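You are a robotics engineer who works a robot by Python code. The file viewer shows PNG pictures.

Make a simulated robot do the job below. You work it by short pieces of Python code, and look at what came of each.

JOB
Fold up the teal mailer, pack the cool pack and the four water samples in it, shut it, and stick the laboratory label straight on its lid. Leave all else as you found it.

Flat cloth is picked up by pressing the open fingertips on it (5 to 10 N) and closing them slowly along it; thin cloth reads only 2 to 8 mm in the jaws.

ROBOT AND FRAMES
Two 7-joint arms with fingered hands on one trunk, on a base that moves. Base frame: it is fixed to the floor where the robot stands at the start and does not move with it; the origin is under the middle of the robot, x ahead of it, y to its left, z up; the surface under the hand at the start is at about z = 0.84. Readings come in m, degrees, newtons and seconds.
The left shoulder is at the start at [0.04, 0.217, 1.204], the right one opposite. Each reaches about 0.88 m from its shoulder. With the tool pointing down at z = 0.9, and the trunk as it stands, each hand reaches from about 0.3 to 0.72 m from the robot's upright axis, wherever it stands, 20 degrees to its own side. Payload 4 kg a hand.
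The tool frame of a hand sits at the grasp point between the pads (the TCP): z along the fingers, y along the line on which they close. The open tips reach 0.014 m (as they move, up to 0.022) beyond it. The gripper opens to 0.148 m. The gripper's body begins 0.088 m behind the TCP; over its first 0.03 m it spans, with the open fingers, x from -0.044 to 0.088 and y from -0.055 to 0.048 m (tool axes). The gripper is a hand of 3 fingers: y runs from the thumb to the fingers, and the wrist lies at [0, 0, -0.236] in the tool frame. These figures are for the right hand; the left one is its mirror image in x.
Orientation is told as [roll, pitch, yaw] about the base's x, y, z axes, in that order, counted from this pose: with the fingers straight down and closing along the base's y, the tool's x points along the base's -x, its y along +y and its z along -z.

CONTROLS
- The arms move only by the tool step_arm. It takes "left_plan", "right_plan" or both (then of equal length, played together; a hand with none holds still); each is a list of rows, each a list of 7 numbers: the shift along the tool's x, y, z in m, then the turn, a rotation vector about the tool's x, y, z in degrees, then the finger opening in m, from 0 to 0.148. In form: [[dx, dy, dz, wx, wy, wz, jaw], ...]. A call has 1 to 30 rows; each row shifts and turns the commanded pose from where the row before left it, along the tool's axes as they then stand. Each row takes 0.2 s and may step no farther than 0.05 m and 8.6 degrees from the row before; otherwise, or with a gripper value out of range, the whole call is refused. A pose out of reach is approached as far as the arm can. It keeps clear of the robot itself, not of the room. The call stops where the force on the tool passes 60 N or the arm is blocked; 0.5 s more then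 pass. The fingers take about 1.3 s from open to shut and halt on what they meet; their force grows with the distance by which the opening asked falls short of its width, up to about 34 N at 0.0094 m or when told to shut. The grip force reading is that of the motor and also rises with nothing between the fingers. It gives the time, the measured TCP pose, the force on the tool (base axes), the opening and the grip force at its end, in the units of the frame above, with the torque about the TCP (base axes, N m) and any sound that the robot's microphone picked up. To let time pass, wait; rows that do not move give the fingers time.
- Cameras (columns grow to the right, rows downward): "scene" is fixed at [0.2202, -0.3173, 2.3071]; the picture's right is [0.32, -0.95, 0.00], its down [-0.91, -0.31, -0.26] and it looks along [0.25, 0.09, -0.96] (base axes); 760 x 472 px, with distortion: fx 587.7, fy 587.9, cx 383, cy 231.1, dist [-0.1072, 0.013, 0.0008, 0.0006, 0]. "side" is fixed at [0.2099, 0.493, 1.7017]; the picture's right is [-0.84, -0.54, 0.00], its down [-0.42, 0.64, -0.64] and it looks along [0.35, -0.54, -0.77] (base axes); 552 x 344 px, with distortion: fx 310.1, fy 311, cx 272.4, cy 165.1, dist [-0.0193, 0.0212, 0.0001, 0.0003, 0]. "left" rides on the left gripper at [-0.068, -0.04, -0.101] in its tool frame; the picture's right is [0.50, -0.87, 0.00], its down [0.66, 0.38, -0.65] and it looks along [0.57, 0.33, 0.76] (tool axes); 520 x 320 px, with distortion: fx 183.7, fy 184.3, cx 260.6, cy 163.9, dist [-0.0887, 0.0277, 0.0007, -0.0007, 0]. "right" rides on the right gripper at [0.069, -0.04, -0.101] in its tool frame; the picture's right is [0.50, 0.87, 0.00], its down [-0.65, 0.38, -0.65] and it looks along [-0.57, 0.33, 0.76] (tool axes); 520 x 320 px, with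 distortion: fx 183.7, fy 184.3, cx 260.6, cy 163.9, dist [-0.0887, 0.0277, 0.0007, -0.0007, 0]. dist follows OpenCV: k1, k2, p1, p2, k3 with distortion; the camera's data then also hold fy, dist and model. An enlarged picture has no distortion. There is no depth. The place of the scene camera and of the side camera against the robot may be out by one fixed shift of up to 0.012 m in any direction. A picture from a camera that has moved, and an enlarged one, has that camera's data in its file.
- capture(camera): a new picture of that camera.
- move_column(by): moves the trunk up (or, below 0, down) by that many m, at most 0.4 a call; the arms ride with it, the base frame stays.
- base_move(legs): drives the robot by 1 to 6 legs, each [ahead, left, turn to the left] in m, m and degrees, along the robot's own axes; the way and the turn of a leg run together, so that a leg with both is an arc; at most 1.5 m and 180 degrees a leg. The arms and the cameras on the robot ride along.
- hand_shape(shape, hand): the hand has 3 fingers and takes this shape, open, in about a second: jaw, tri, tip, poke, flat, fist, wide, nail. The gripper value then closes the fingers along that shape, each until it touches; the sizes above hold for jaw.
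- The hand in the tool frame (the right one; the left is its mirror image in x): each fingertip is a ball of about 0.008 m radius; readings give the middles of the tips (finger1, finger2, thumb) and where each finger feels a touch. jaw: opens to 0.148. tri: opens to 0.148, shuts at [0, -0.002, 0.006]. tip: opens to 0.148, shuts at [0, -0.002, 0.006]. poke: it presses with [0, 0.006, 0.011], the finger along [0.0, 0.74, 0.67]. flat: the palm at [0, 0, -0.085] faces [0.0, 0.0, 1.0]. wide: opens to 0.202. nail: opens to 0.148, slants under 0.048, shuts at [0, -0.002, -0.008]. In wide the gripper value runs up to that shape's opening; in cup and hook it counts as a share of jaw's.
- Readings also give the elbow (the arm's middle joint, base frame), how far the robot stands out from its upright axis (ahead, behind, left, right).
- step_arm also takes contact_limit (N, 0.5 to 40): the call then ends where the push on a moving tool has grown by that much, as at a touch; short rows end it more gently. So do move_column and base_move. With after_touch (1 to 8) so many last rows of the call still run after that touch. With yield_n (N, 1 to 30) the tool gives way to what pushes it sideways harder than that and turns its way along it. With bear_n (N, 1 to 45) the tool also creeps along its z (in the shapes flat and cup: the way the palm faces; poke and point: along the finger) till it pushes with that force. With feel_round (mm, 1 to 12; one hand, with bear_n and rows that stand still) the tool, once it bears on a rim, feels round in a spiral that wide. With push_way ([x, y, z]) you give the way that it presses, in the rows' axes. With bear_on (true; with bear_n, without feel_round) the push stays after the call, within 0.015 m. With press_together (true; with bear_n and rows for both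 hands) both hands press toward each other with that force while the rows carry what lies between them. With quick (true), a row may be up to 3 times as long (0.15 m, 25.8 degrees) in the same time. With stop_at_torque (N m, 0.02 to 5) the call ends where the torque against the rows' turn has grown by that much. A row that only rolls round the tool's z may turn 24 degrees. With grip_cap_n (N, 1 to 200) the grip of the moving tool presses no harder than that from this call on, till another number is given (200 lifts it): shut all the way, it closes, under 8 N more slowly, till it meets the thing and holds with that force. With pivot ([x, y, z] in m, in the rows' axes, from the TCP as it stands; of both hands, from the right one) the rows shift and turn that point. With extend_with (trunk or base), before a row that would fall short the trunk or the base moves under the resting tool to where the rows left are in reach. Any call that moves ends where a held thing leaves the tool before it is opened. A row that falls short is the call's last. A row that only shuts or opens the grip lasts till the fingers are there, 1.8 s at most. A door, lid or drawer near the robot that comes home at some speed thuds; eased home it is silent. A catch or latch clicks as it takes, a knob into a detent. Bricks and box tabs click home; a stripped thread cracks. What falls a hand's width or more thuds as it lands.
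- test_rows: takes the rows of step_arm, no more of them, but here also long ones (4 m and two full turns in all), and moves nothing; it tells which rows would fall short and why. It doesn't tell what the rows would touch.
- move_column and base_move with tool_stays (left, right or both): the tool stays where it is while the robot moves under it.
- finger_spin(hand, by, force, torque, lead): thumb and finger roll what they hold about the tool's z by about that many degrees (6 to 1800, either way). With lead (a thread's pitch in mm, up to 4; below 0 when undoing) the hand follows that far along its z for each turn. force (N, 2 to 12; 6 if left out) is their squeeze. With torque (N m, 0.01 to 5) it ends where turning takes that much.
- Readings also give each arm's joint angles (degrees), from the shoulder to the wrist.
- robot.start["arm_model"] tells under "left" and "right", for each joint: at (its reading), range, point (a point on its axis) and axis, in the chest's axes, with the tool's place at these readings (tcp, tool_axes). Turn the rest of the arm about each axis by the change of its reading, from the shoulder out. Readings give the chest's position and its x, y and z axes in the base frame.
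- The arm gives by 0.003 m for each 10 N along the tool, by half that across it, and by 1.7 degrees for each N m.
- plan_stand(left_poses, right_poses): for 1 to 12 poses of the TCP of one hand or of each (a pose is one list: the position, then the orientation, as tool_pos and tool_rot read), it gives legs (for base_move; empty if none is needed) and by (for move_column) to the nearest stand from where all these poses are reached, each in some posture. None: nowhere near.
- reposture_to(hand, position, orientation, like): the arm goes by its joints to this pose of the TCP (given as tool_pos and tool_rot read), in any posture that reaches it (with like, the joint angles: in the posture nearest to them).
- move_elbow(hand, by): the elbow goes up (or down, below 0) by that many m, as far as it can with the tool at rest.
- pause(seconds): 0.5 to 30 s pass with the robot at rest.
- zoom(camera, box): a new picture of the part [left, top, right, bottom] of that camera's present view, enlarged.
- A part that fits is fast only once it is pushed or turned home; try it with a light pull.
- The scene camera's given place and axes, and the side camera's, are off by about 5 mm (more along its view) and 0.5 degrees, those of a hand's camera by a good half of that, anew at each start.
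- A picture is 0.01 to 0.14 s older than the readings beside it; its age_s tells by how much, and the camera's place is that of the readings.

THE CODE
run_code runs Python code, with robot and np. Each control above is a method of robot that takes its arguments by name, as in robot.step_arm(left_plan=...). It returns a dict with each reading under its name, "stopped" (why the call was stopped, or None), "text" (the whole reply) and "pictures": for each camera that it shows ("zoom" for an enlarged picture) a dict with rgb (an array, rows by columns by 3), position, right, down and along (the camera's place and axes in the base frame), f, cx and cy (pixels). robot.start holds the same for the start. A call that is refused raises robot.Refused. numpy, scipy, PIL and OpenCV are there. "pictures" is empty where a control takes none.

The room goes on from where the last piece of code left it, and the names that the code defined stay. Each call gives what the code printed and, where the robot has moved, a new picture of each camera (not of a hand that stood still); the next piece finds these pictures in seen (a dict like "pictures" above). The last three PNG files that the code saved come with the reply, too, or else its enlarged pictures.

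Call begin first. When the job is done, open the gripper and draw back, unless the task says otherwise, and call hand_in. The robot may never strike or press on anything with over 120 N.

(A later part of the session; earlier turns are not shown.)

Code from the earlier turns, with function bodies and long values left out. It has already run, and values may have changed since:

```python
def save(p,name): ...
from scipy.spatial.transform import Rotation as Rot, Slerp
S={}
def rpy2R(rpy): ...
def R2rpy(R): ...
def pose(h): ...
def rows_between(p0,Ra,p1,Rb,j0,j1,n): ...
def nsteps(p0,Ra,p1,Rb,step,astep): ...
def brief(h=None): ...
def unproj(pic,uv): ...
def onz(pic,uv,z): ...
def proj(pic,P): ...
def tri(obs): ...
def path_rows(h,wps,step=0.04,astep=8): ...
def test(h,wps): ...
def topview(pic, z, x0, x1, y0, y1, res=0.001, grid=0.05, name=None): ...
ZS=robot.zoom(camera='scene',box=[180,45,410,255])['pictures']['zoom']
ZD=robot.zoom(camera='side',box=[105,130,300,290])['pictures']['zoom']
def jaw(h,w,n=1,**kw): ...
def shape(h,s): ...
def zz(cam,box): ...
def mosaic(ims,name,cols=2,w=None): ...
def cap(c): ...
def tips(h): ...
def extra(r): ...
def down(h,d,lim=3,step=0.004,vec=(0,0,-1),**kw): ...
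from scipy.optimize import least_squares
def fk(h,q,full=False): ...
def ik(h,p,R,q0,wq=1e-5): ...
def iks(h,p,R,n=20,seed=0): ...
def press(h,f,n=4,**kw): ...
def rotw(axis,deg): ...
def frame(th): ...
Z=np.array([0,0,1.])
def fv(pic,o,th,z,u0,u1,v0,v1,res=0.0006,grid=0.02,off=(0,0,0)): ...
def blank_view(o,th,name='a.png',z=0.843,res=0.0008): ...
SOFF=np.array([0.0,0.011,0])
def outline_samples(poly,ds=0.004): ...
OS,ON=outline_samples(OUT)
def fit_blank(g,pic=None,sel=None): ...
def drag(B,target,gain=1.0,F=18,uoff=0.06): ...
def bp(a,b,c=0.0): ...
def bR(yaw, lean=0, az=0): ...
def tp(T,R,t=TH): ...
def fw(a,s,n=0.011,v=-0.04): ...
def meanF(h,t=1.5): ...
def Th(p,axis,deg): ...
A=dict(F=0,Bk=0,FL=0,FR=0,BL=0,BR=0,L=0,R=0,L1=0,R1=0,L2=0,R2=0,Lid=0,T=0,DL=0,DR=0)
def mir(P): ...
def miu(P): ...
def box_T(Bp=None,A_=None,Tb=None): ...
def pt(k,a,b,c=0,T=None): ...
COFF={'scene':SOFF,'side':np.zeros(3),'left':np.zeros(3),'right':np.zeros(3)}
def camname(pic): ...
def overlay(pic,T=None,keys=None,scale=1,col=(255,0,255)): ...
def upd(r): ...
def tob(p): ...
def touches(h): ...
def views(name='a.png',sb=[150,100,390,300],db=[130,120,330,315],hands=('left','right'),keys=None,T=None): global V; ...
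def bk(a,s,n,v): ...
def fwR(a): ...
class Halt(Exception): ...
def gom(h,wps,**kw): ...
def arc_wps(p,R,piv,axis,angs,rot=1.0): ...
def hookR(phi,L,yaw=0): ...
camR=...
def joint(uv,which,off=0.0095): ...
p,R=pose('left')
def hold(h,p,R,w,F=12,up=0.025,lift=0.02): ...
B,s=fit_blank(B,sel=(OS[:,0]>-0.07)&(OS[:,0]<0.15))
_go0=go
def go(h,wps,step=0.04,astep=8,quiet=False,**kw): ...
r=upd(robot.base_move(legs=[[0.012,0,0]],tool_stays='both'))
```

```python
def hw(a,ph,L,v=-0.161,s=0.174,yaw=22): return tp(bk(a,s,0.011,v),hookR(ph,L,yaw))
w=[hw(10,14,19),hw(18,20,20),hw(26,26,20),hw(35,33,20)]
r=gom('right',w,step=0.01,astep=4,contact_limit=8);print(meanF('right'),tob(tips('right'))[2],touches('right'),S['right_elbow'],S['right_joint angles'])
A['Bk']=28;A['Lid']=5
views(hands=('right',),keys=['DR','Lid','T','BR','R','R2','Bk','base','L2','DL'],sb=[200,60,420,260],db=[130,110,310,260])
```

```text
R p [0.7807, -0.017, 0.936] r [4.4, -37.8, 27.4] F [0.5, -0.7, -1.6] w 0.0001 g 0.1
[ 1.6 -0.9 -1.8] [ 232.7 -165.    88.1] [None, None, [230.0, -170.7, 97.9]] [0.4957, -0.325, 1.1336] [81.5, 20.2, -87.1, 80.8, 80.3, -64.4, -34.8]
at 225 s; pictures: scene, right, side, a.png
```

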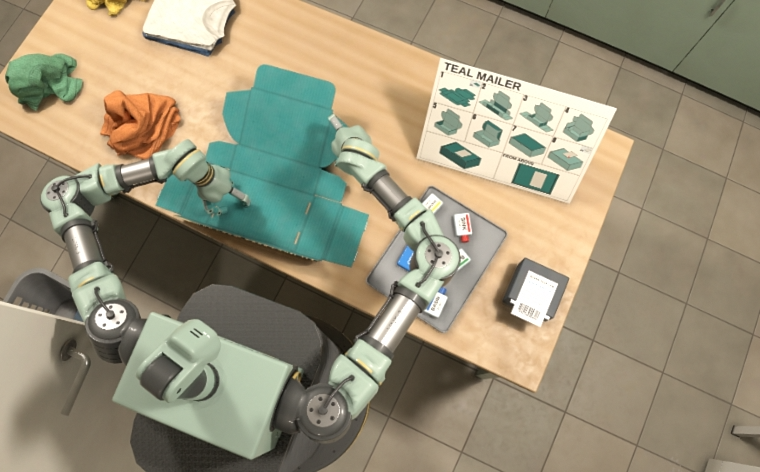

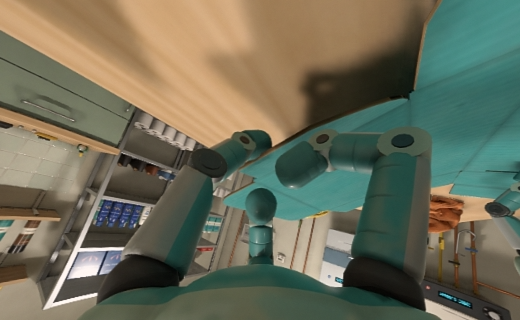

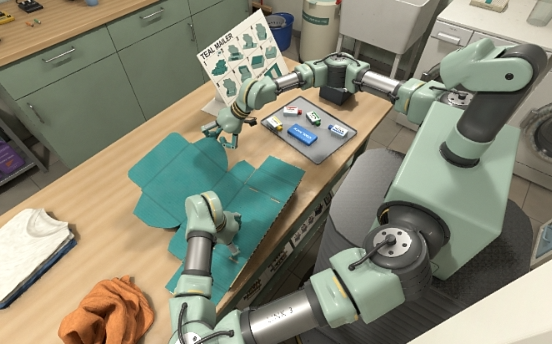

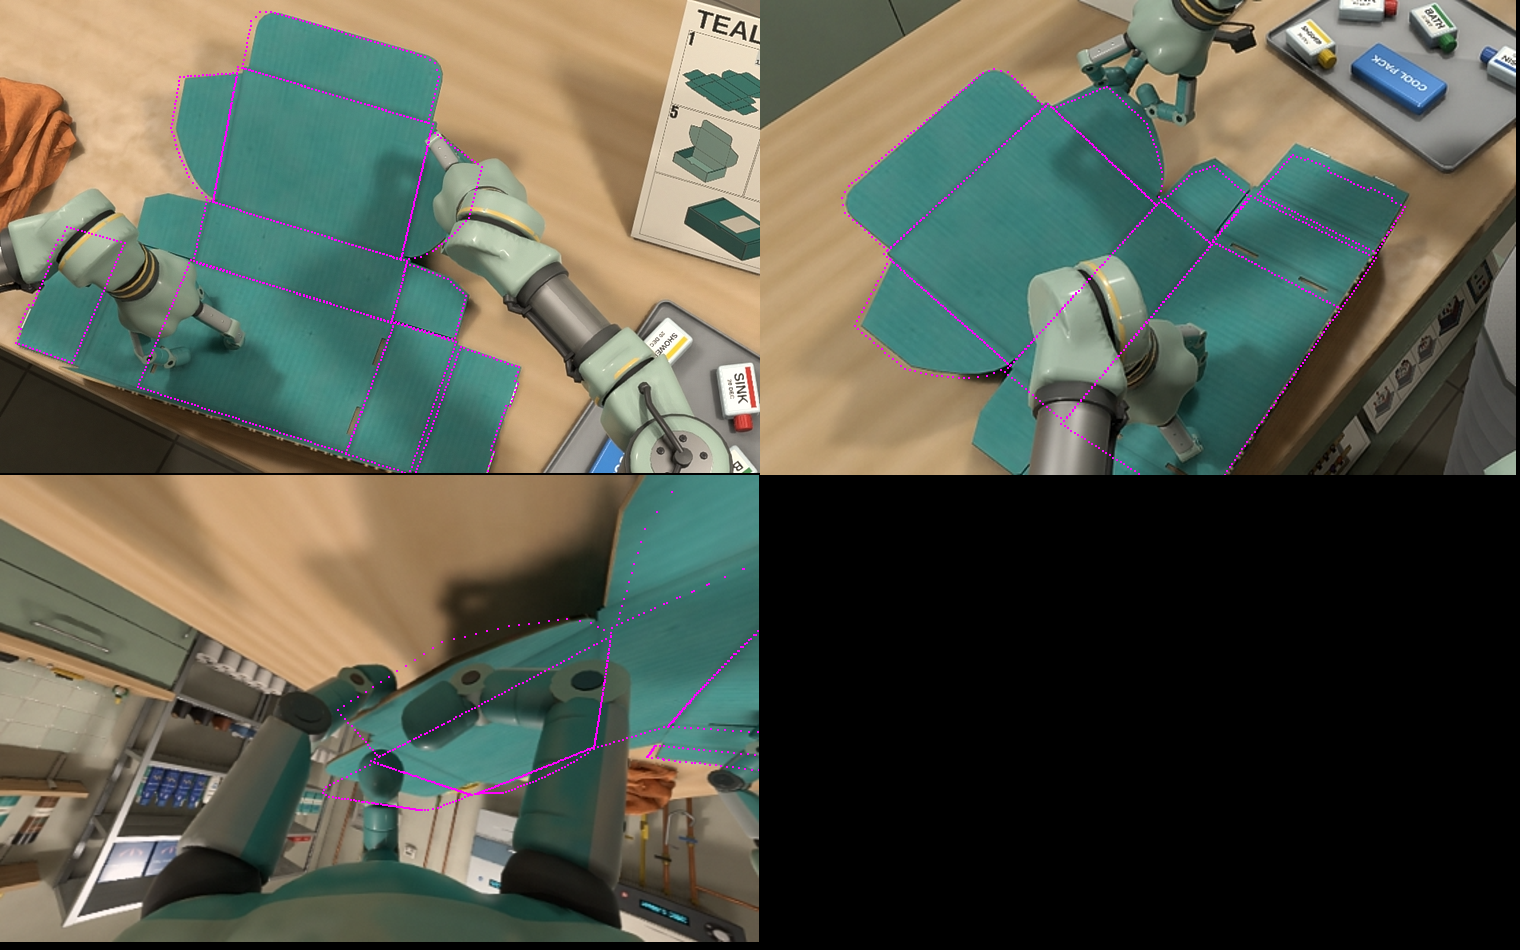

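```python
w=[hw(42,39,20,-0.156),hw(52,48,21,-0.154),hw(62,57,22,-0.154),hw(72,67,24,-0.154)]
r=gom('right',w,step=0.01,astep=4,contact_limit=8);print(meanF('right'),tob(tips('right'))[2],touches('right'),S['right_elbow'],S['right_joint angles'])
w=[hw(82,76,26,-0.154),hw(94,87,28,-0.154)]
test('right',w)
r=gom('right',w,step=0.01,astep=4,contact_limit=8);print(meanF('right'),tob(tips('right'))[2],touches('right'),S['right_elbow'],S['right_joint angles'])
A['Bk']=88;A['Lid']=5
views(hands=('right','left'),keys=['DR','Lid','T','BR','R','R2','Bk','base','L2','DL'],sb=[170,80,400,280],db=[130,110,310,260])
```

```text
R p [0.6922, -0.0078, 1.0098] r [-29.3, -66.0, 58.5] F [1.5, -0.7, -2.1] w 0.0001 g 0.0
[ 0.8 -0.2 -0.5] [ 147.5 -153.6  164.2] [None, None, [143.6, -149.5, 166.1]] [0.4606, -0.3891, 1.0877] [72.8, 30.4, -86.3, 120.9, 30.9, -77.6, -3.9]
every row is in reach
right fingertips at the last pose, as now bent (base frame): [[0.597, -0.024, 1.0], [0.592, -0.013, 1.031], [0.634, -0.009, 1.017]]
R p [0.6284, -0.0128, 1.0161] r [-81.3, -69.2, 110.7] F [1.9, 0.2, -0.3] w 0.0001 g 0.1
[ 1.4 -0.5  0.1] [  82.6 -158.4  172.8] [None, None, [78.0, -152.7, 174.1]] [0.4251, -0.405, 1.0295] [60.5, 33.7, -89.5, 131.4, -1.2, -80.4, -3.4]
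at 236 s; pictures: scene, right, side, a.png
```

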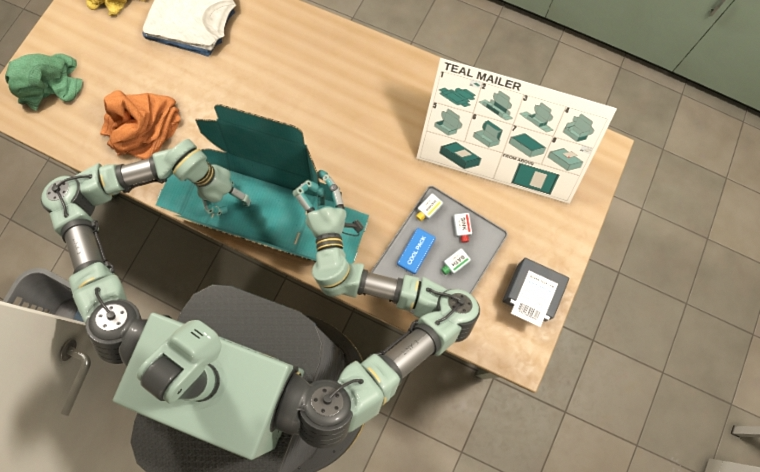

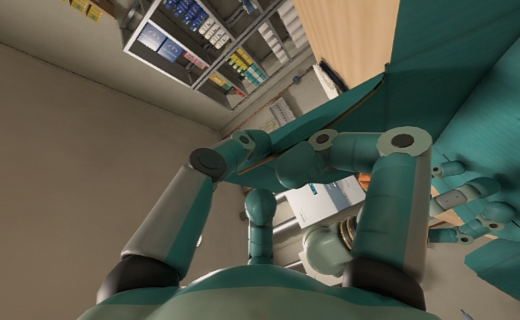

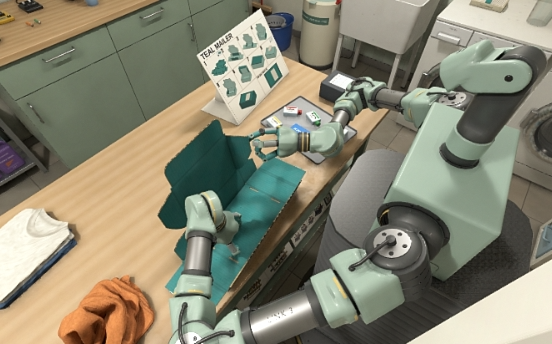

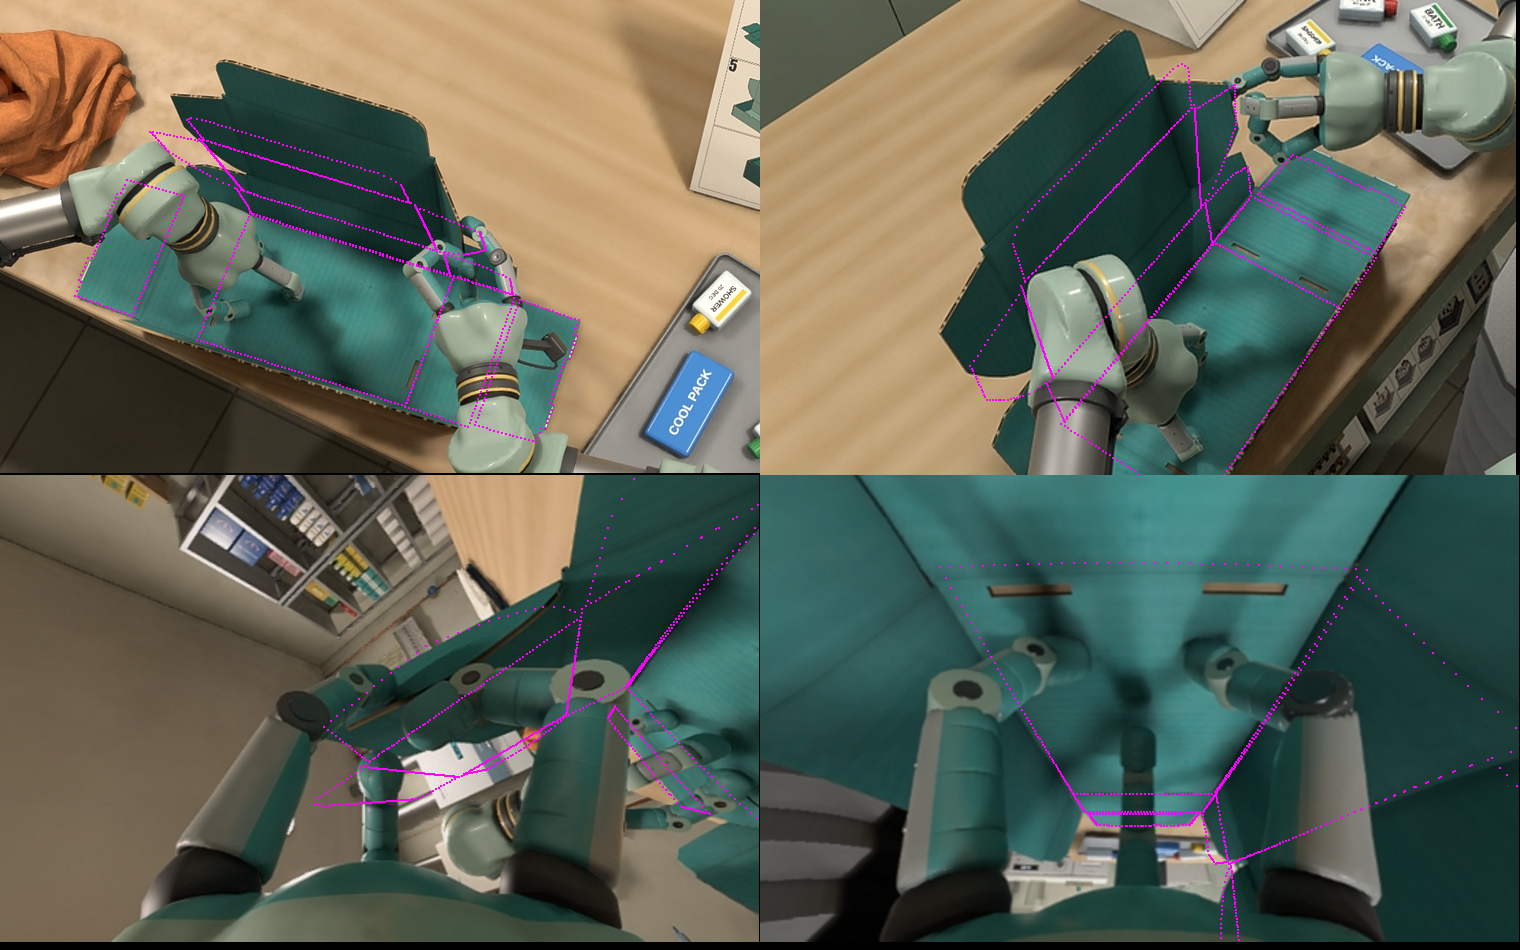

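```python
_S=SOFF.copy();SOFF=np.zeros(3)
a_,s1=fit_blank((0.650,0.081,13.2),pic=ZS);b_,s2=fit_blank((0.650,0.092,13.2),pic=ZD);SOFF=_S
print(a_,s1,b_,s2)
COFF['side']=np.r_[a_[:2]+SOFF[:2]-b_[:2],0];print(COFF)
SC={'scene':1,'side':1.37,'left':1.46,'right':1.46}
def fitA(obs,keys,fitB=False,store=True):
    # obs: (cam, (x,y) in the mosaic, panel, a, b)
    global B
    W=760;H=475
    def f(x):
        a=dict(zip(keys,x));Bp=B+(x[len(keys):]*[0.001,0.001,1] if fitB else 0)
        T=box_T(Bp,a);res=[]
        for cam,xy,k,p,q in obs:
            i=list(V).index(cam);uv=(np.array(xy)-[(i%2)*W,(i//2)*H])/SC[cam]
            res+=list(proj(V[cam],pt(k,p,q,-1,T)-COFF[cam])[0]-uv)
        return np.array(res)
    s=least_squares(f,np.r_[[A[k] for k in keys],[0,0,0] if fitB else []].astype(float))
    print({k:round(v,1) for k,v in zip(keys,s.x)},s.x[len(keys):].round(1),'res',s.fun.round(1))
    if store:
        A.update({k:float(v) for k,v in zip(keys,s.x)})
        if fitB: B=B+s.x[len(keys):]*[0.001,0.001,1]
fitA([('scene',(434,158),'Lid',307,-113),('scene',(171,95),'DL',278,176.5),('side',(1155,76),'Lid',307,-113),('side',(981,250),'Lid',307,113),('side',(940,333),'DL',278,176.5),('side',(1229,82),'DR',278,-176.5),('side',(1242,154),'BR',134,-195.5)],['Bk','Lid','DR'])
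```

```text
[ 0.6495  0.0811 13.2822] 1.05 [ 0.6504  0.0835 14.0362] 0.42
{'scene': array([0.   , 0.011, 0.   ]), 'side': array([-0.0009,  0.0086,  0.    ]), 'left': array([0., 0., 0.]), 'right': array([0., 0., 0.])}
{'Bk': np.float64(76.6), 'Lid': np.float64(2.9), 'DR': np.float64(39.6)} [] res [-0.7  1.7 -2.4 -0.3 -0.7  3.3 -0.8  1.  -2.5 -0.6 -2.1  0.9  0.4  2.8]
at 236 s; pictures: none, as the robot has not moved
```

```python
w=[hw(101,90,28,-0.152),hw(108,93,28,-0.151)]
r=gom('right',w,step=0.01,astep=4,contact_limit=8);print(meanF('right'),tob(tips('right'))[2],touches('right'),S['right_elbow'],S['right_joint angles'])
A['Bk']=90;A['DR']=42
views(hands=('right',),keys=['DR','Lid','T','BR','R','R2','Bk','base','L2','DL'],sb=[170,80,400,280],db=[130,110,310,260])
```

```text
R p [0.5845, -0.0091, 1.0153] r [-97.1, -66.6, 125.7] F [0.4, -2.0, -1.0] w 0.0001 g 0.1
[ 1.2 -1.3  0.2] [  38.9 -154.2  172.4] [None, None, [34.9, -148.6, 172.3]] [0.4076, -0.4022, 0.9962] [54.5, 33.0, -92.7, 135.5, -13.1, -85.4, -3.5]
at 240 s; pictures: scene, right, side, a.png
```

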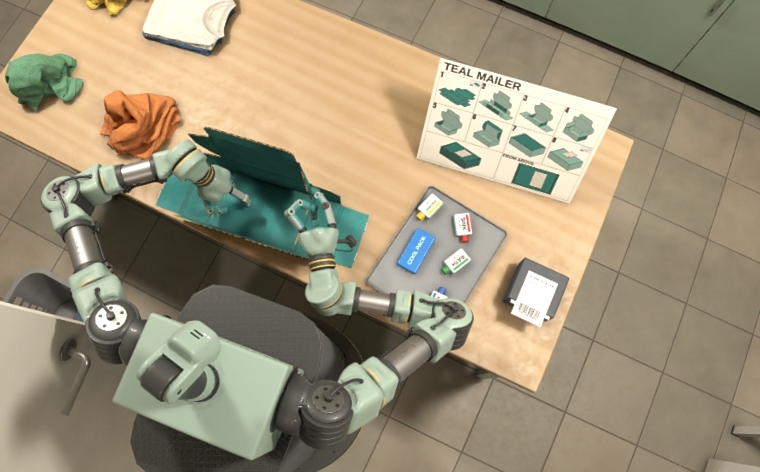

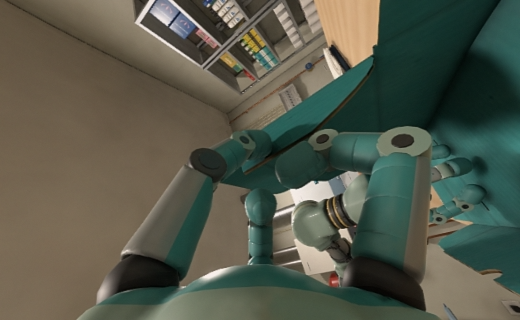

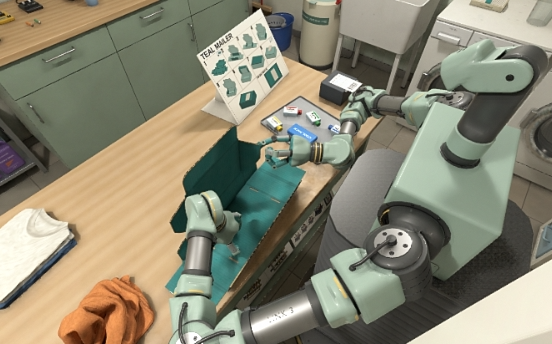

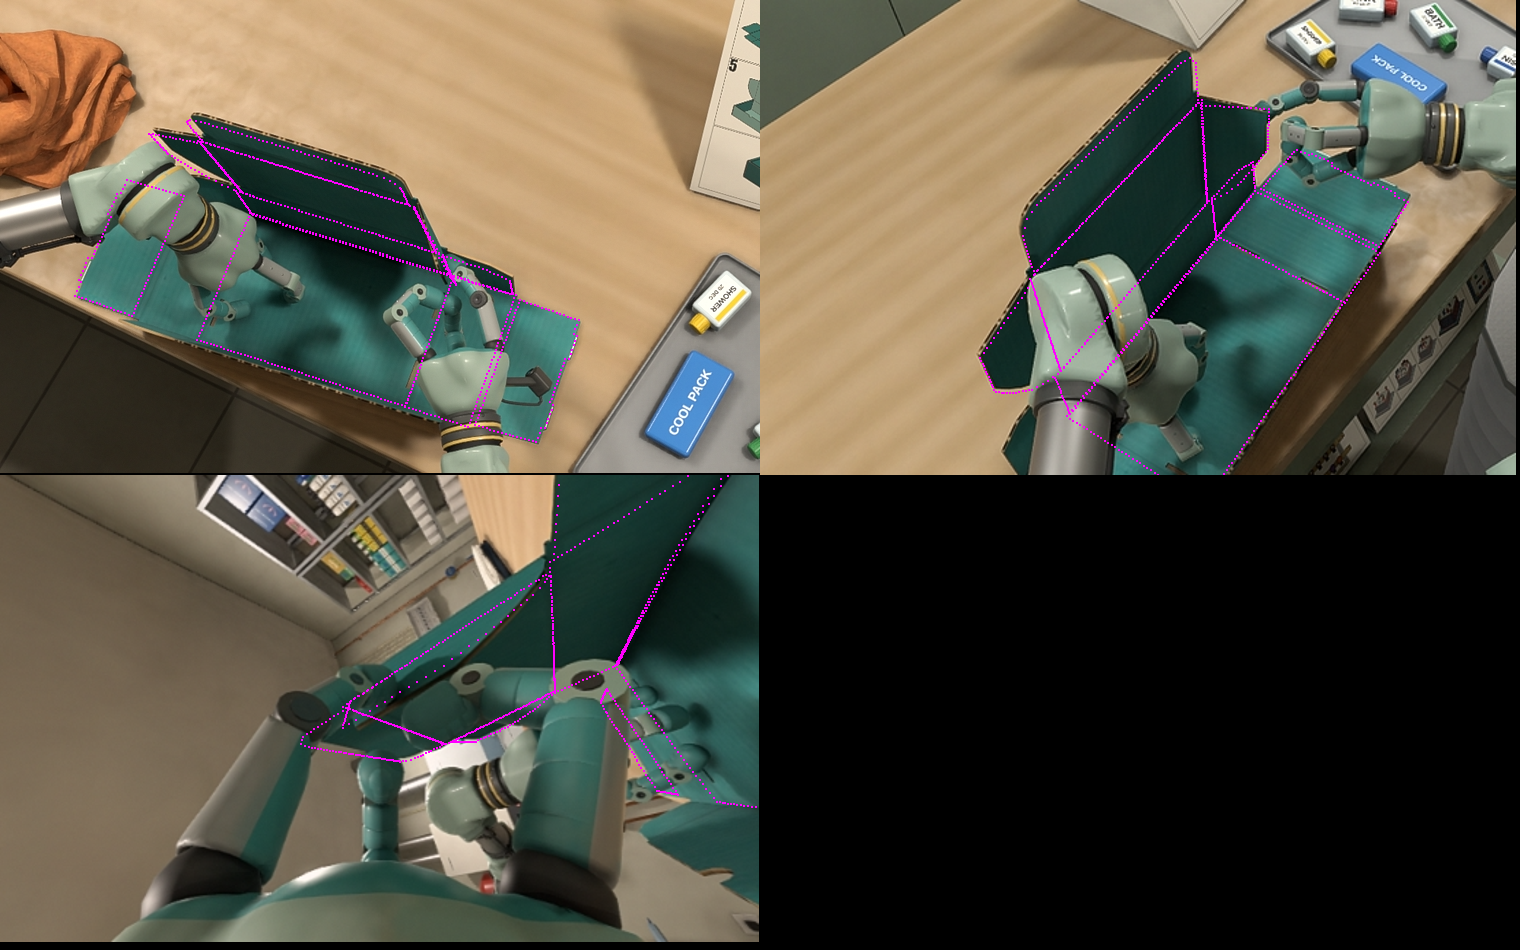

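```python
w=[hw(94,85,28,-0.156),hw(82,76,26,-0.160),hw(70,66,25,-0.165),hw(61,58,25,-0.170)]
r=gom('right',w,step=0.012,astep=4);print(touches('right'))
gom('right',[hw(59,57,25,-0.23)],step=0.015)
hold('left',bp(-0.005,0.235),bR(0,0,90),0.05,F=22,lift=0.10) if False else None
p,R=pose('left')
gom('left',[(p+[0,0,0.04],)])
w=[(bp(0.0,0.235,0.05),bR(120,10,90),0.06)]
test('left',w)
def elbow_pred(h,p,R):
    q,e=ik(h,np.array(p)+[-0.0037,0.001,0.004],R,np.array(S[h+'_joint angles']));return fk(h,q,True)[2],q,e
DOOR=np.array([0.13,0.38])
def door_clear(pts):
    a,b=pts[1][:2],pts[3][:2];t=np.clip((DOOR-a)@(b-a)/((b-a)@(b-a)),0,1);return np.linalg.norm(a+t*(b-a)-DOOR)
pts,q,e=elbow_pred('left',w[0][0],w[0][1]);print(pts.round(3),door_clear(pts),e)
A['Bk']=55;A['DR']=15;A['Lid']=0
views(hands=(),keys=['DR','Lid','T','BR','R','R2','Bk','base','L2','DL'],sb=[170,60,400,280],db=[130,110,310,260])
```

```text
R p [0.7214, -0.0249, 0.9927] r [-13.4, -60.5, 45.4] F [-0.4, 0.8, 0.1] w 0.0001 g 0.0
[]
R p [0.73, -0.0849, 0.9867] r [-11.3, -59.8, 42.9] F [-0.2, 1.0, -0.6] w 0.0001 g 0.0
L p [0.5408, 0.2131, 0.8905] r [7.5, 12.8, 121.9] F [0.1, 0.9, 0.1] w 0.0495 g 0.1
every row is in reach
left fingertips at the last pose, as now bent (base frame): [[0.516, 0.399, 0.886], [0.545, 0.351, 0.895], [0.573, 0.4, 0.886]]
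[[0.146 0.138 1.182]
 [0.146 0.209 1.182]
 [0.18  0.312 1.169]
 [0.287 0.544 1.137]
 [0.379 0.523 1.132]
 [0.54  0.424 1.129]
 [0.54  0.414 1.075]] 0.08131783024831517 1.3321604834349887e-06
at 247 s; pictures: scene, right, left, side, a.png
```

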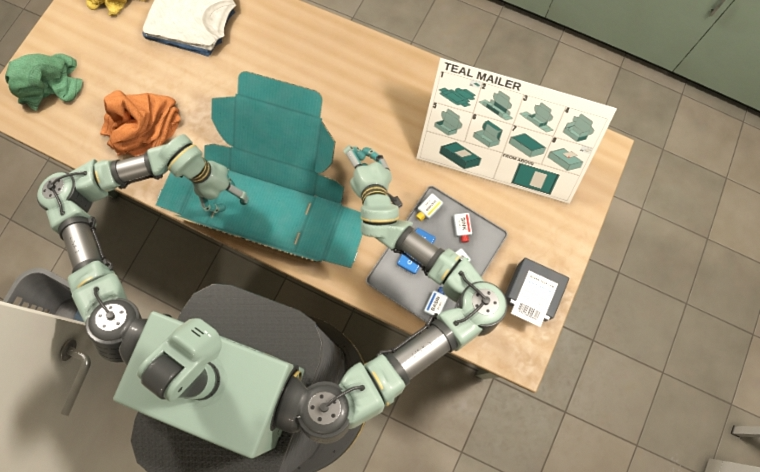

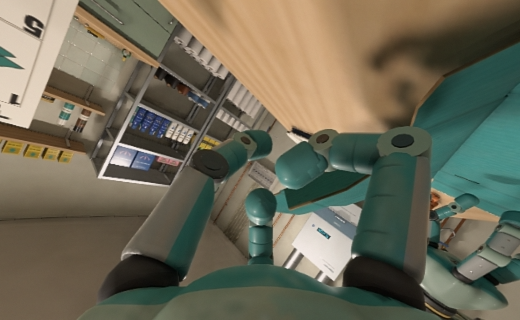

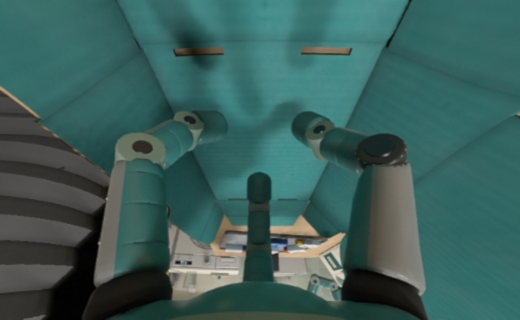

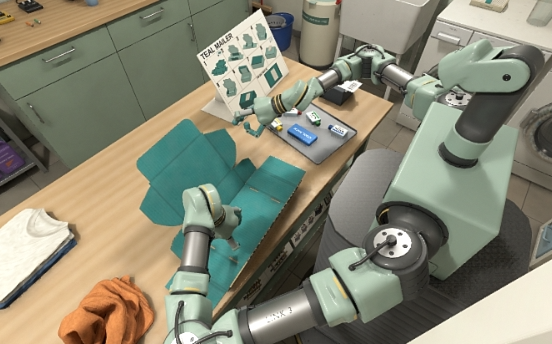

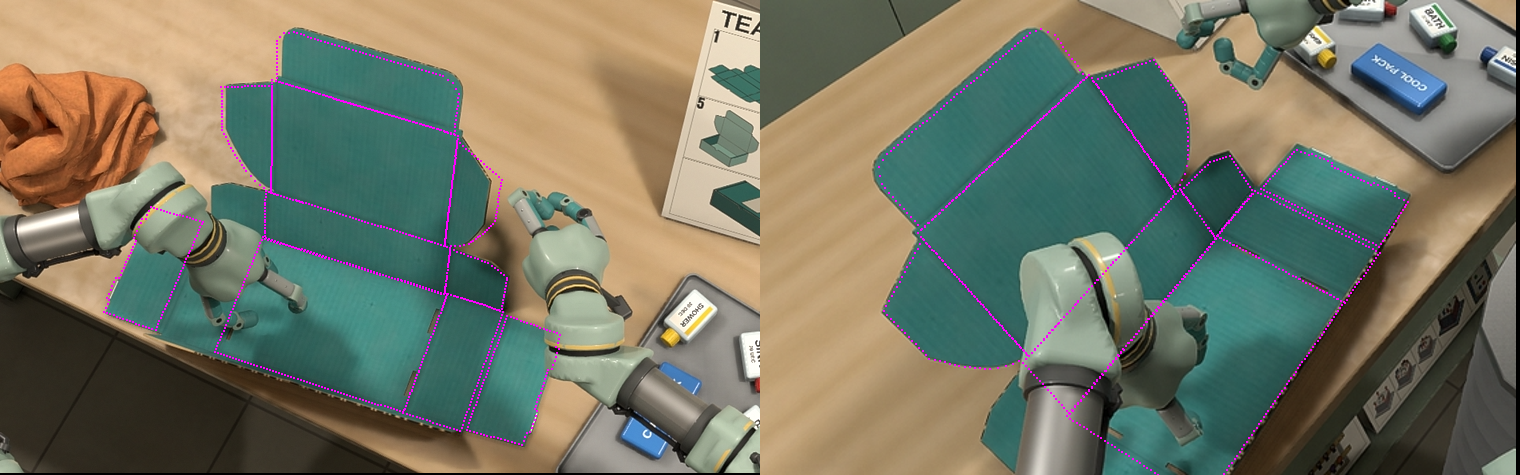

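```python
A['Bk']=54;A['DR']=25
pts,q,e=elbow_pred('left',bp(0.003,0.225,0.015),bR(120,4,90));print(door_clear(pts))
gom('left',[(bp(0.003,0.15,0.05),bR(120,8,90),0.05)])
print(door_clear(fk('left',S['left_joint angles'],True)[2]))
hold('left',bp(0.003,0.225),bR(120,4,90),0.055,F=22,lift=0)
print(S['left_elbow'],door_clear(fk('left',S['left_joint angles'],True)[2]))
gom('right',[(bp(0.13,-0.27,0.17),)])
shape('right','jaw');jaw('right',0.0,1,grip_cap_n=200)
def Rdir(zdir,ydir):
    # tool z along zdir, tool y as near ydir as may be (box frame)
    uu,vv=frame(B[2]);M=np.stack([uu,vv,Z],1)
    z=M@np.array(zdir,float);z/=np.linalg.norm(z);y=M@np.array(ydir,float);y-=z*(y@z);y/=np.linalg.norm(y)
    return np.stack([np.cross(y,z),y,z],1)
print(pose('right')[1].round(2))
TC=np.array([0,0,0.006])
def nrm(a): return np.array([-np.sin(np.radians(a)),0,np.cos(np.radians(a))])
def pw(a,v=-0.095,s=0.115,d=(0.2,-0.96,0.2),n=0.015,rot=None):
    return tp(bk(a,s,n,v),Rdir(-np.array(d),nrm(a if rot is None else rot)),TC)
w=[pw(45,-0.23,rot=54),pw(50,rot=54),pw(70),pw(90),pw(110,d=(0.2,-0.93,0.3)),pw(130,d=(0.2,-0.9,0.4))]
test('right',w)
for x in w:
    pts,q,e=elbow_pred('right',*x);print(q.round(),round(e,4),pts[3].round(2),pts[5].round(2),(x[0]+x[1]@np.array([0.069,-0.04,-0.101])).round(3))
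```

```text
0.08981571760252413
L p [0.5486, 0.2983, 0.8936] r [4.4, 7.3, 121.4] F [0.6, 0.1, 0.0] w 0.0495 g 0.0
0.10266829775114855
touch [[-23.1, 247.0, 1.0], None, None]
L p [0.5489, 0.372, 0.8578] r [1.2, 2.5, 121.3] F [-3.3, 1.5, 20.0] w 0.0563 g 0.1
left_touch: [[-0.0331, 0.0141, 0.0144], -, [-0.005, -0.0372, 0.0147]] | left joints allow a turn about the tool's z of: [220.0, -160.0]
[0.3097, 0.5292, 1.1233] 0.08966454437590615
R p [0.6822, -0.1194, 1.0135] r [-11.3, -59.8, 42.7] F [-0.8, -0.2, 0.1] w 0.0001 g 0.0
[[-0.37 -0.54  0.76]
 [-0.34  0.84  0.43]
 [-0.86 -0.1  -0.49]]
right hand would fall short: row 2, 3 (row 2: joint 5 at its end (1 is at the shoulder); short by 0.01 m and 6.0 degrees; another posture of the arm reaches the last pose; with extend_with the robot looks for a place from which the rows are in reach)
right fingertips at the last pose, as now bent (base frame): [[0.568, 0.047, 0.935], [0.561, 0.048, 0.943], [0.572, 0.052, 0.943]]
[  73.   12. -117.   11.  -30.  119.  -27.] 0.0207 [ 0.49 -0.27  1.07] [ 0.75 -0.31  0.98] [ 0.74  -0.2    0.858]
[  74.   -1. -125.   11.  -13.  105.  -18.] 0.0093 [ 0.49 -0.2   1.07] [ 0.75 -0.18  0.98] [ 0.731 -0.065  0.865]
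[  81.   12. -117.   44.  -11.   82.  -26.] 0.0 [ 0.5  -0.28  1.11] [ 0.73 -0.18  1.  ] [ 0.72  -0.061  0.89 ]
[  83.   20. -113.   64.  -10.   68.  -40.] 0.0 [ 0.49 -0.33  1.13] [ 0.69 -0.18  1.01] [ 0.707 -0.054  0.91 ]
[  87.   25. -115.   80.  -11.   53.  -50.] 0.0 [ 0.48 -0.36  1.15] [ 0.65 -0.17  1.03] [ 0.687 -0.05   0.936]
[  90.   27. -118.   91.  -14.   42.  -61.] 0.0 [ 0.48 -0.37  1.17] [ 0.61 -0.16  1.04] [ 0.663 -0.039  0.953]
at 260 s; pictures: scene, right, left, side
```

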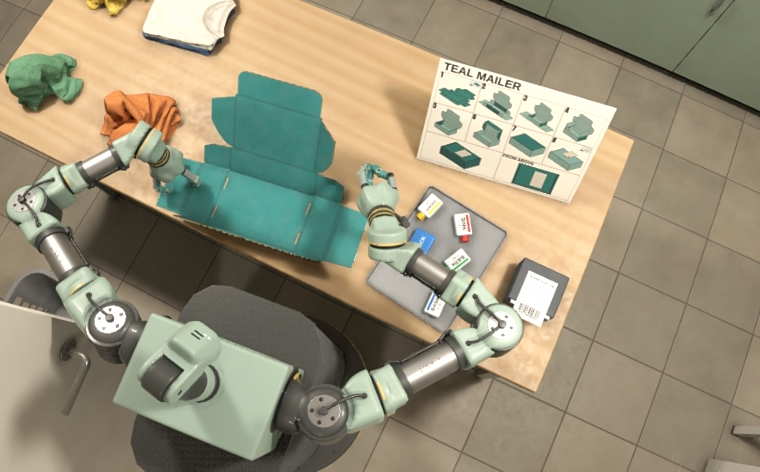

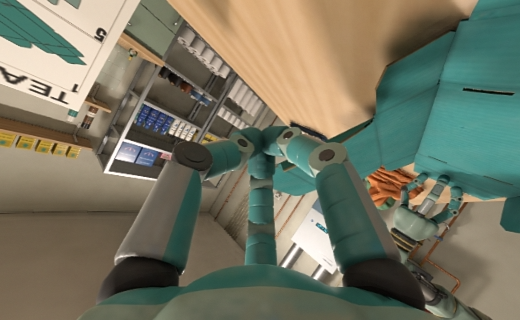

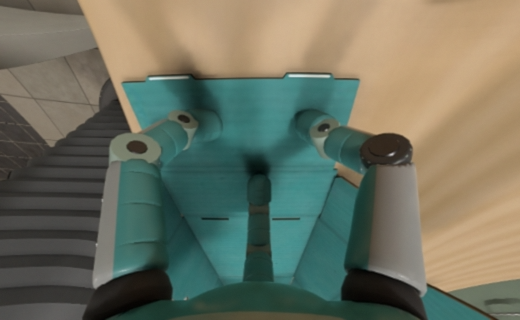

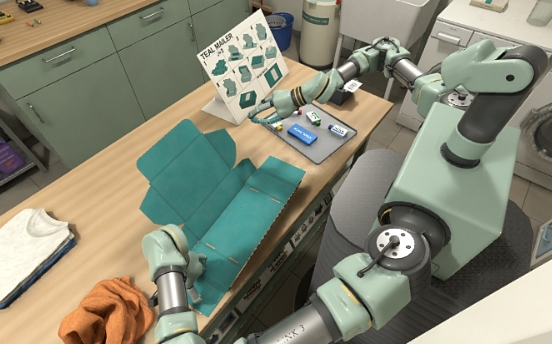

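```python
def rollR(R,deg): return R@rotw(Z,deg)
def pw(a,v=-0.095,s=0.11,d=(0.03,-0.97,0.22),n=0.015,rot=None,roll=120):
    return tp(bk(a,s,n,v),rollR(Rdir(-np.array(d),nrm(a if rot is None else rot)),roll),TC)
w0=pw(65,-0.215,s=0.16,rot=54)
w=[w0,pw(50,-0.19,rot=54),pw(50,rot=54),pw(70,d=(0.15,-0.97,0.22)),pw(90,d=(0.2,-0.95,0.25)),pw(110,d=(0.2,-0.93,0.3)),pw(130,d=(0.2,-0.9,0.4))]
test('right',w)
for x in w:
    pts,q,e=elbow_pred('right',*x);print(q.round(),round(e,4),pts[3].round(2),pts[5].round(2),(x[0]+x[1]@np.array([0.069,-0.04,-0.101])).round(3))
p,R=pose('right')
for t in np.linspace(0,1,7):
    Rt=R@Rot.from_rotvec(Rot.from_matrix(R.T@w0[1]).as_rotvec()*t).as_matrix();pp=p+(w0[0]-p)*t
    print(tob(pp+Rt@np.array([0.069,-0.04,-0.101])),tob(pp+Rt@np.array([0,0,-0.236])))
print(S['right_joint angles'])
```

```text
every row is in reach
right fingertips at the last pose, as now bent (base frame): [[0.566, 0.05, 0.94], [0.576, 0.052, 0.941], [0.572, 0.048, 0.932]]
[ 61.  26. -50.  54. 157. -91.  10.] 0.0 [ 0.45 -0.36  1.04] [ 0.72 -0.3   1.04] [ 0.652 -0.163  1.05 ]
[ 56.  19. -46.  46. 152. -93.   4.] 0.0 [ 0.45 -0.32  1.01] [ 0.72 -0.27  0.98] [ 0.653 -0.137  0.986]
[ 56.  10. -46.  47. 142. -83.   4.] 0.0 [ 0.46 -0.27  1.  ] [ 0.72 -0.18  0.98] [ 0.651 -0.043  0.986]
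[ 58.  12. -49.  52. 147. -89.  -6.] 0.0 [ 0.46 -0.28  1.01] [ 0.72 -0.18  1.  ] [ 0.624 -0.055  0.993]
[ 57.  17. -53.  65. 147. -84. -20.] 0.0 [ 0.45 -0.31  1.  ] [ 0.69 -0.17  1.02] [ 0.589 -0.064  0.984]
[ 58.  24. -62.  79. 145. -73. -39.] 0.0 [ 0.44 -0.35  1.01] [ 0.65 -0.17  1.03] [ 0.556 -0.071  0.962]
[ 60.  28. -69.  90. 138. -65. -53.] 0.0 [ 0.44 -0.37  1.03] [ 0.62 -0.16  1.04] [ 0.534 -0.076  0.937]
[  47.6 -365.5  164.1] [ -50.5 -364.9  286.4]
[  43.2 -349.1  169.5] [  -8.8 -369.6  316. ]
[  43.9 -334.6  179. ] [  40.2 -383.8  327.8]
[  50.5 -323.3  190.1] [  89.1 -403.7  319.1]
[  62.7 -315.7  200.2] [ 130.4 -424.6  290.5]
[  79.5 -311.8  206.6] [ 158.  -441.8  245.9]
[  98.7 -311.1  207.5] [ 168.  -450.9  192.2]
[80.4, 48.7, -88.4, 124.4, 45.5, -60.8, -14.7]
at 260 s; pictures: scene, side
```

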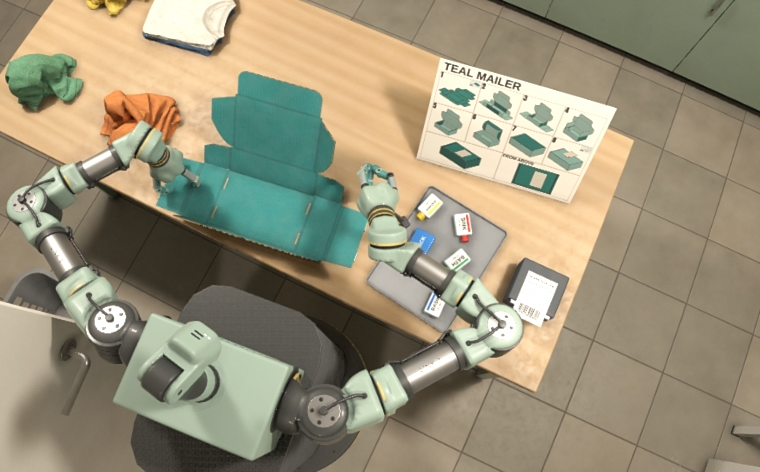

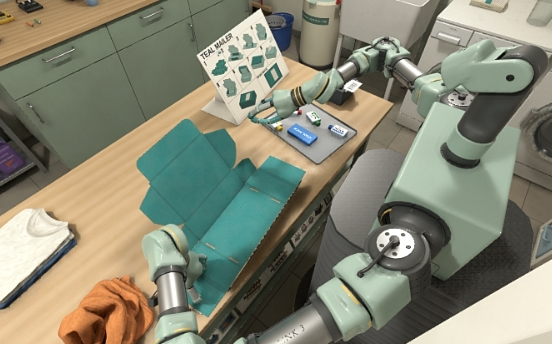

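```python
w0=pw(65,-0.215,s=0.16,rot=54,roll=135)
gom('right',[w0],step=0.03)
gom('right',[pw(48,-0.19,rot=54,roll=135)],step=0.02)
gom('right',[pw(48,-0.09,rot=54,roll=135)],step=0.01,contact_limit=4)
print(touches('right'),tob(tips('right')))
a=zz('side',[170,100,310,230])
gom('right',[pw(60,-0.09,d=(0.1,-0.97,0.22),roll=130),pw(75,-0.09,d=(0.17,-0.97,0.22),roll=125),pw(95,-0.09,d=(0.22,-0.95,0.25))],step=0.008,contact_limit=6)
print(touches('right'),meanF('right'))
A['Bk']=93
views(hands=('left',),keys=['DR','Lid','T','BR','R','R2','Bk','base','L2','DL'],sb=[150,80,400,290],db=[130,110,310,300])
save(a,'b.png')
```

```text
R p [0.7142, -0.073, 0.9832] r [36.1, 74.1, -49.8] F [-0.1, 0.3, -0.1] w 0.0 g 34.2
R p [0.715, -0.0451, 0.9151] r [36.6, 74.3, -49.7] F [0.6, -0.3, 0.3] w 0.0 g 34.0
R p [0.7158, 0.0526, 0.9172] r [34.8, 74.3, -51.4] F [-0.4, -0.7, -0.5] w 0.0 g 33.7
[None, None, [121.5, -132.0, 82.1]] [[168.9 -90.5  78.5]
 [170.7 -93.2  69. ]
 [162.5 -91.9  72.5]]
R p [0.6366, 0.0522, 0.9544] r [73.4, 27.4, 6.3] F [2.4, -0.4, -0.8] w 0.0 g 34.0
[[67.2, -110.7, 138.7], None, None] [0.3 0.1 0. ]
at 277 s; pictures: scene, right, side, a.png, b.png
```

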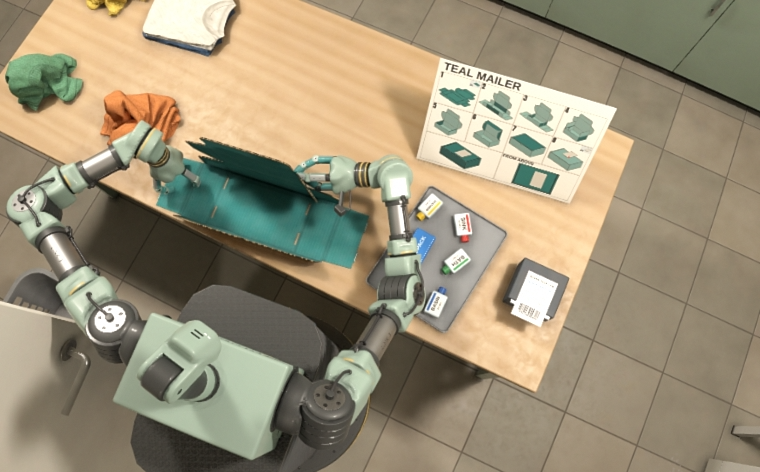

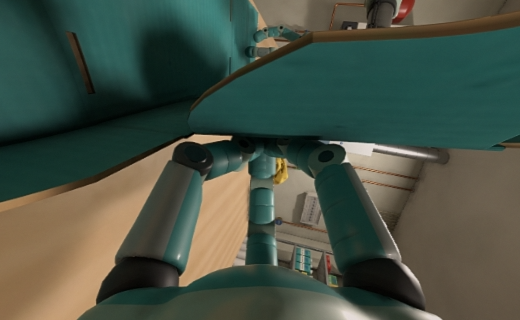

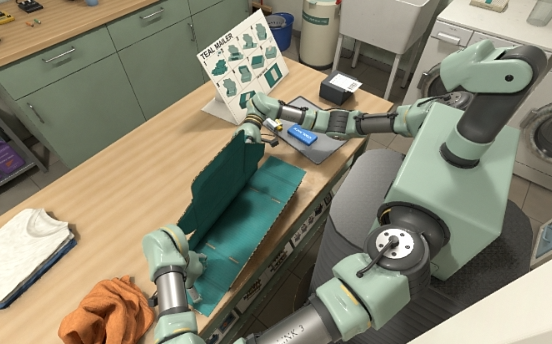

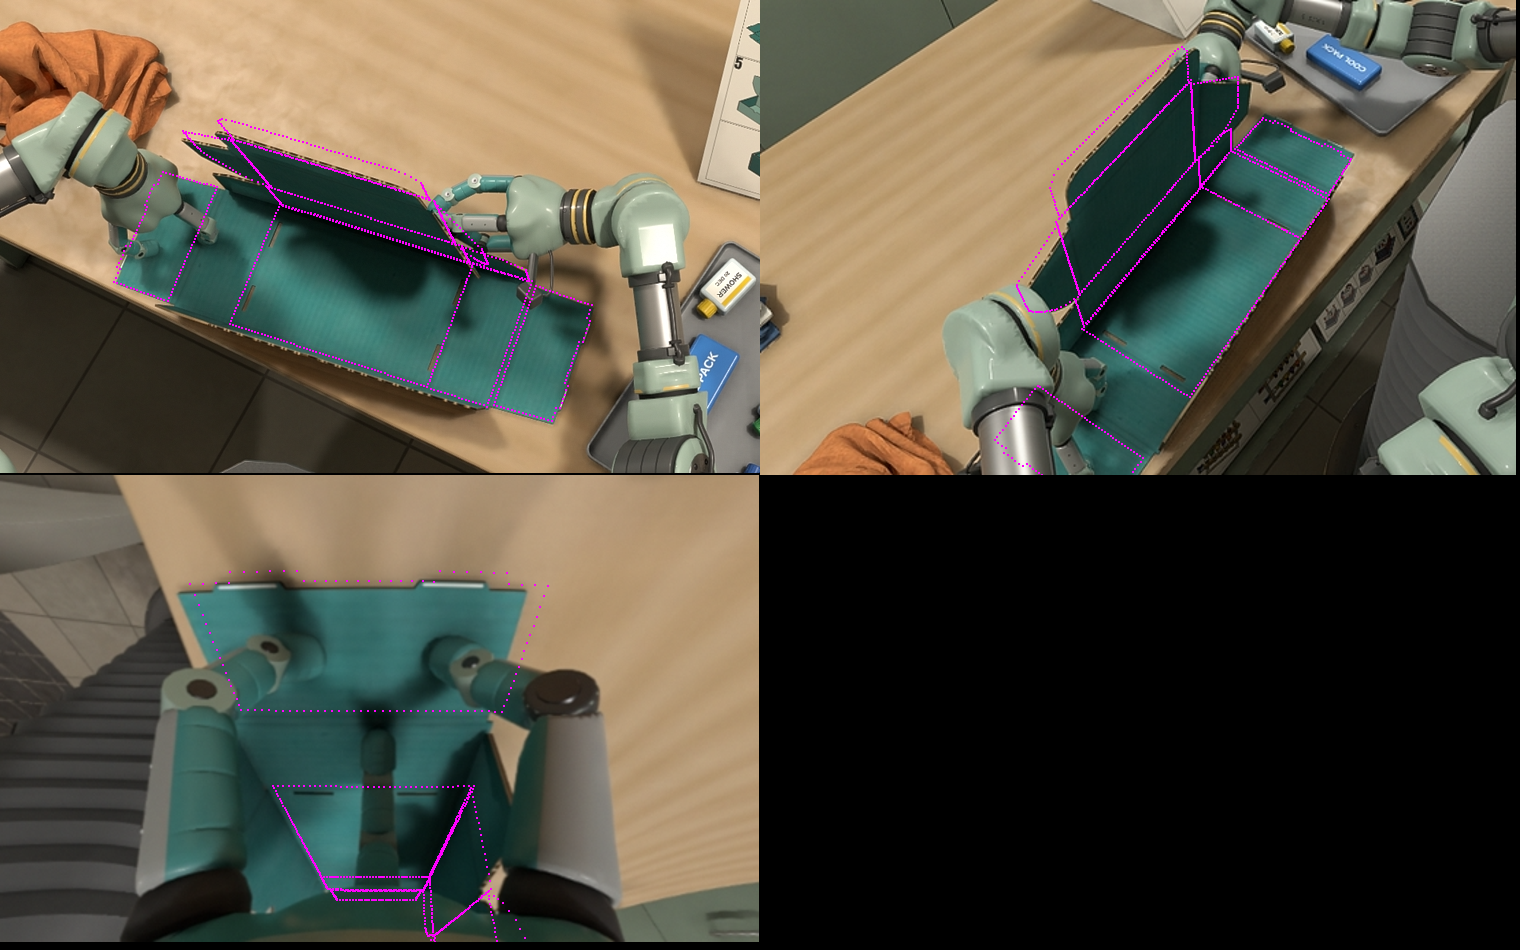

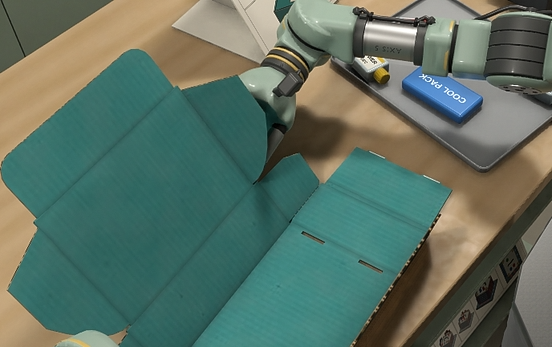

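```python
gom('right',[pw(110,-0.09,d=(0.25,-0.93,0.3),roll=125),pw(123,-0.09,d=(0.22,-0.9,0.37),roll=130)],step=0.008,contact_limit=8)
print(touches('right'),meanF('right'))
A['Bk']=123
views('b.png',hands=(),keys=['DR','Lid','T','BR','R','R2','Bk','base','L2','DL'],sb=[150,80,400,290],db=[130,110,310,300])
gom('right',[pw(110,-0.09,d=(0.25,-0.93,0.3),roll=125),pw(95,-0.09,d=(0.22,-0.95,0.25)),pw(76,-0.10,d=(0.17,-0.97,0.22),roll=125)],step=0.012)
print(touches('right'))
A['Bk']=90
views(hands=(),keys=['DR','Lid','T','BR','R','R2','Bk','base','L2','DL'],sb=[150,80,400,290],db=[130,110,310,300])
```

```text
R p [0.5839, 0.0518, 0.9451] r [67.7, 11.2, 10.3] F [3.6, -0.7, 0.3] w 0.0 g 34.1
[None, None, [28.7, -116.1, 86.1]] [ 0.9 -0.8 -0.3]
R p [0.6715, 0.0424, 0.948] r [70.7, 49.1, -3.9] F [0.3, -0.6, 0.2] w 0.0 g 34.7
[]
at 284 s; pictures: scene, right, side, b.png, a.png
```

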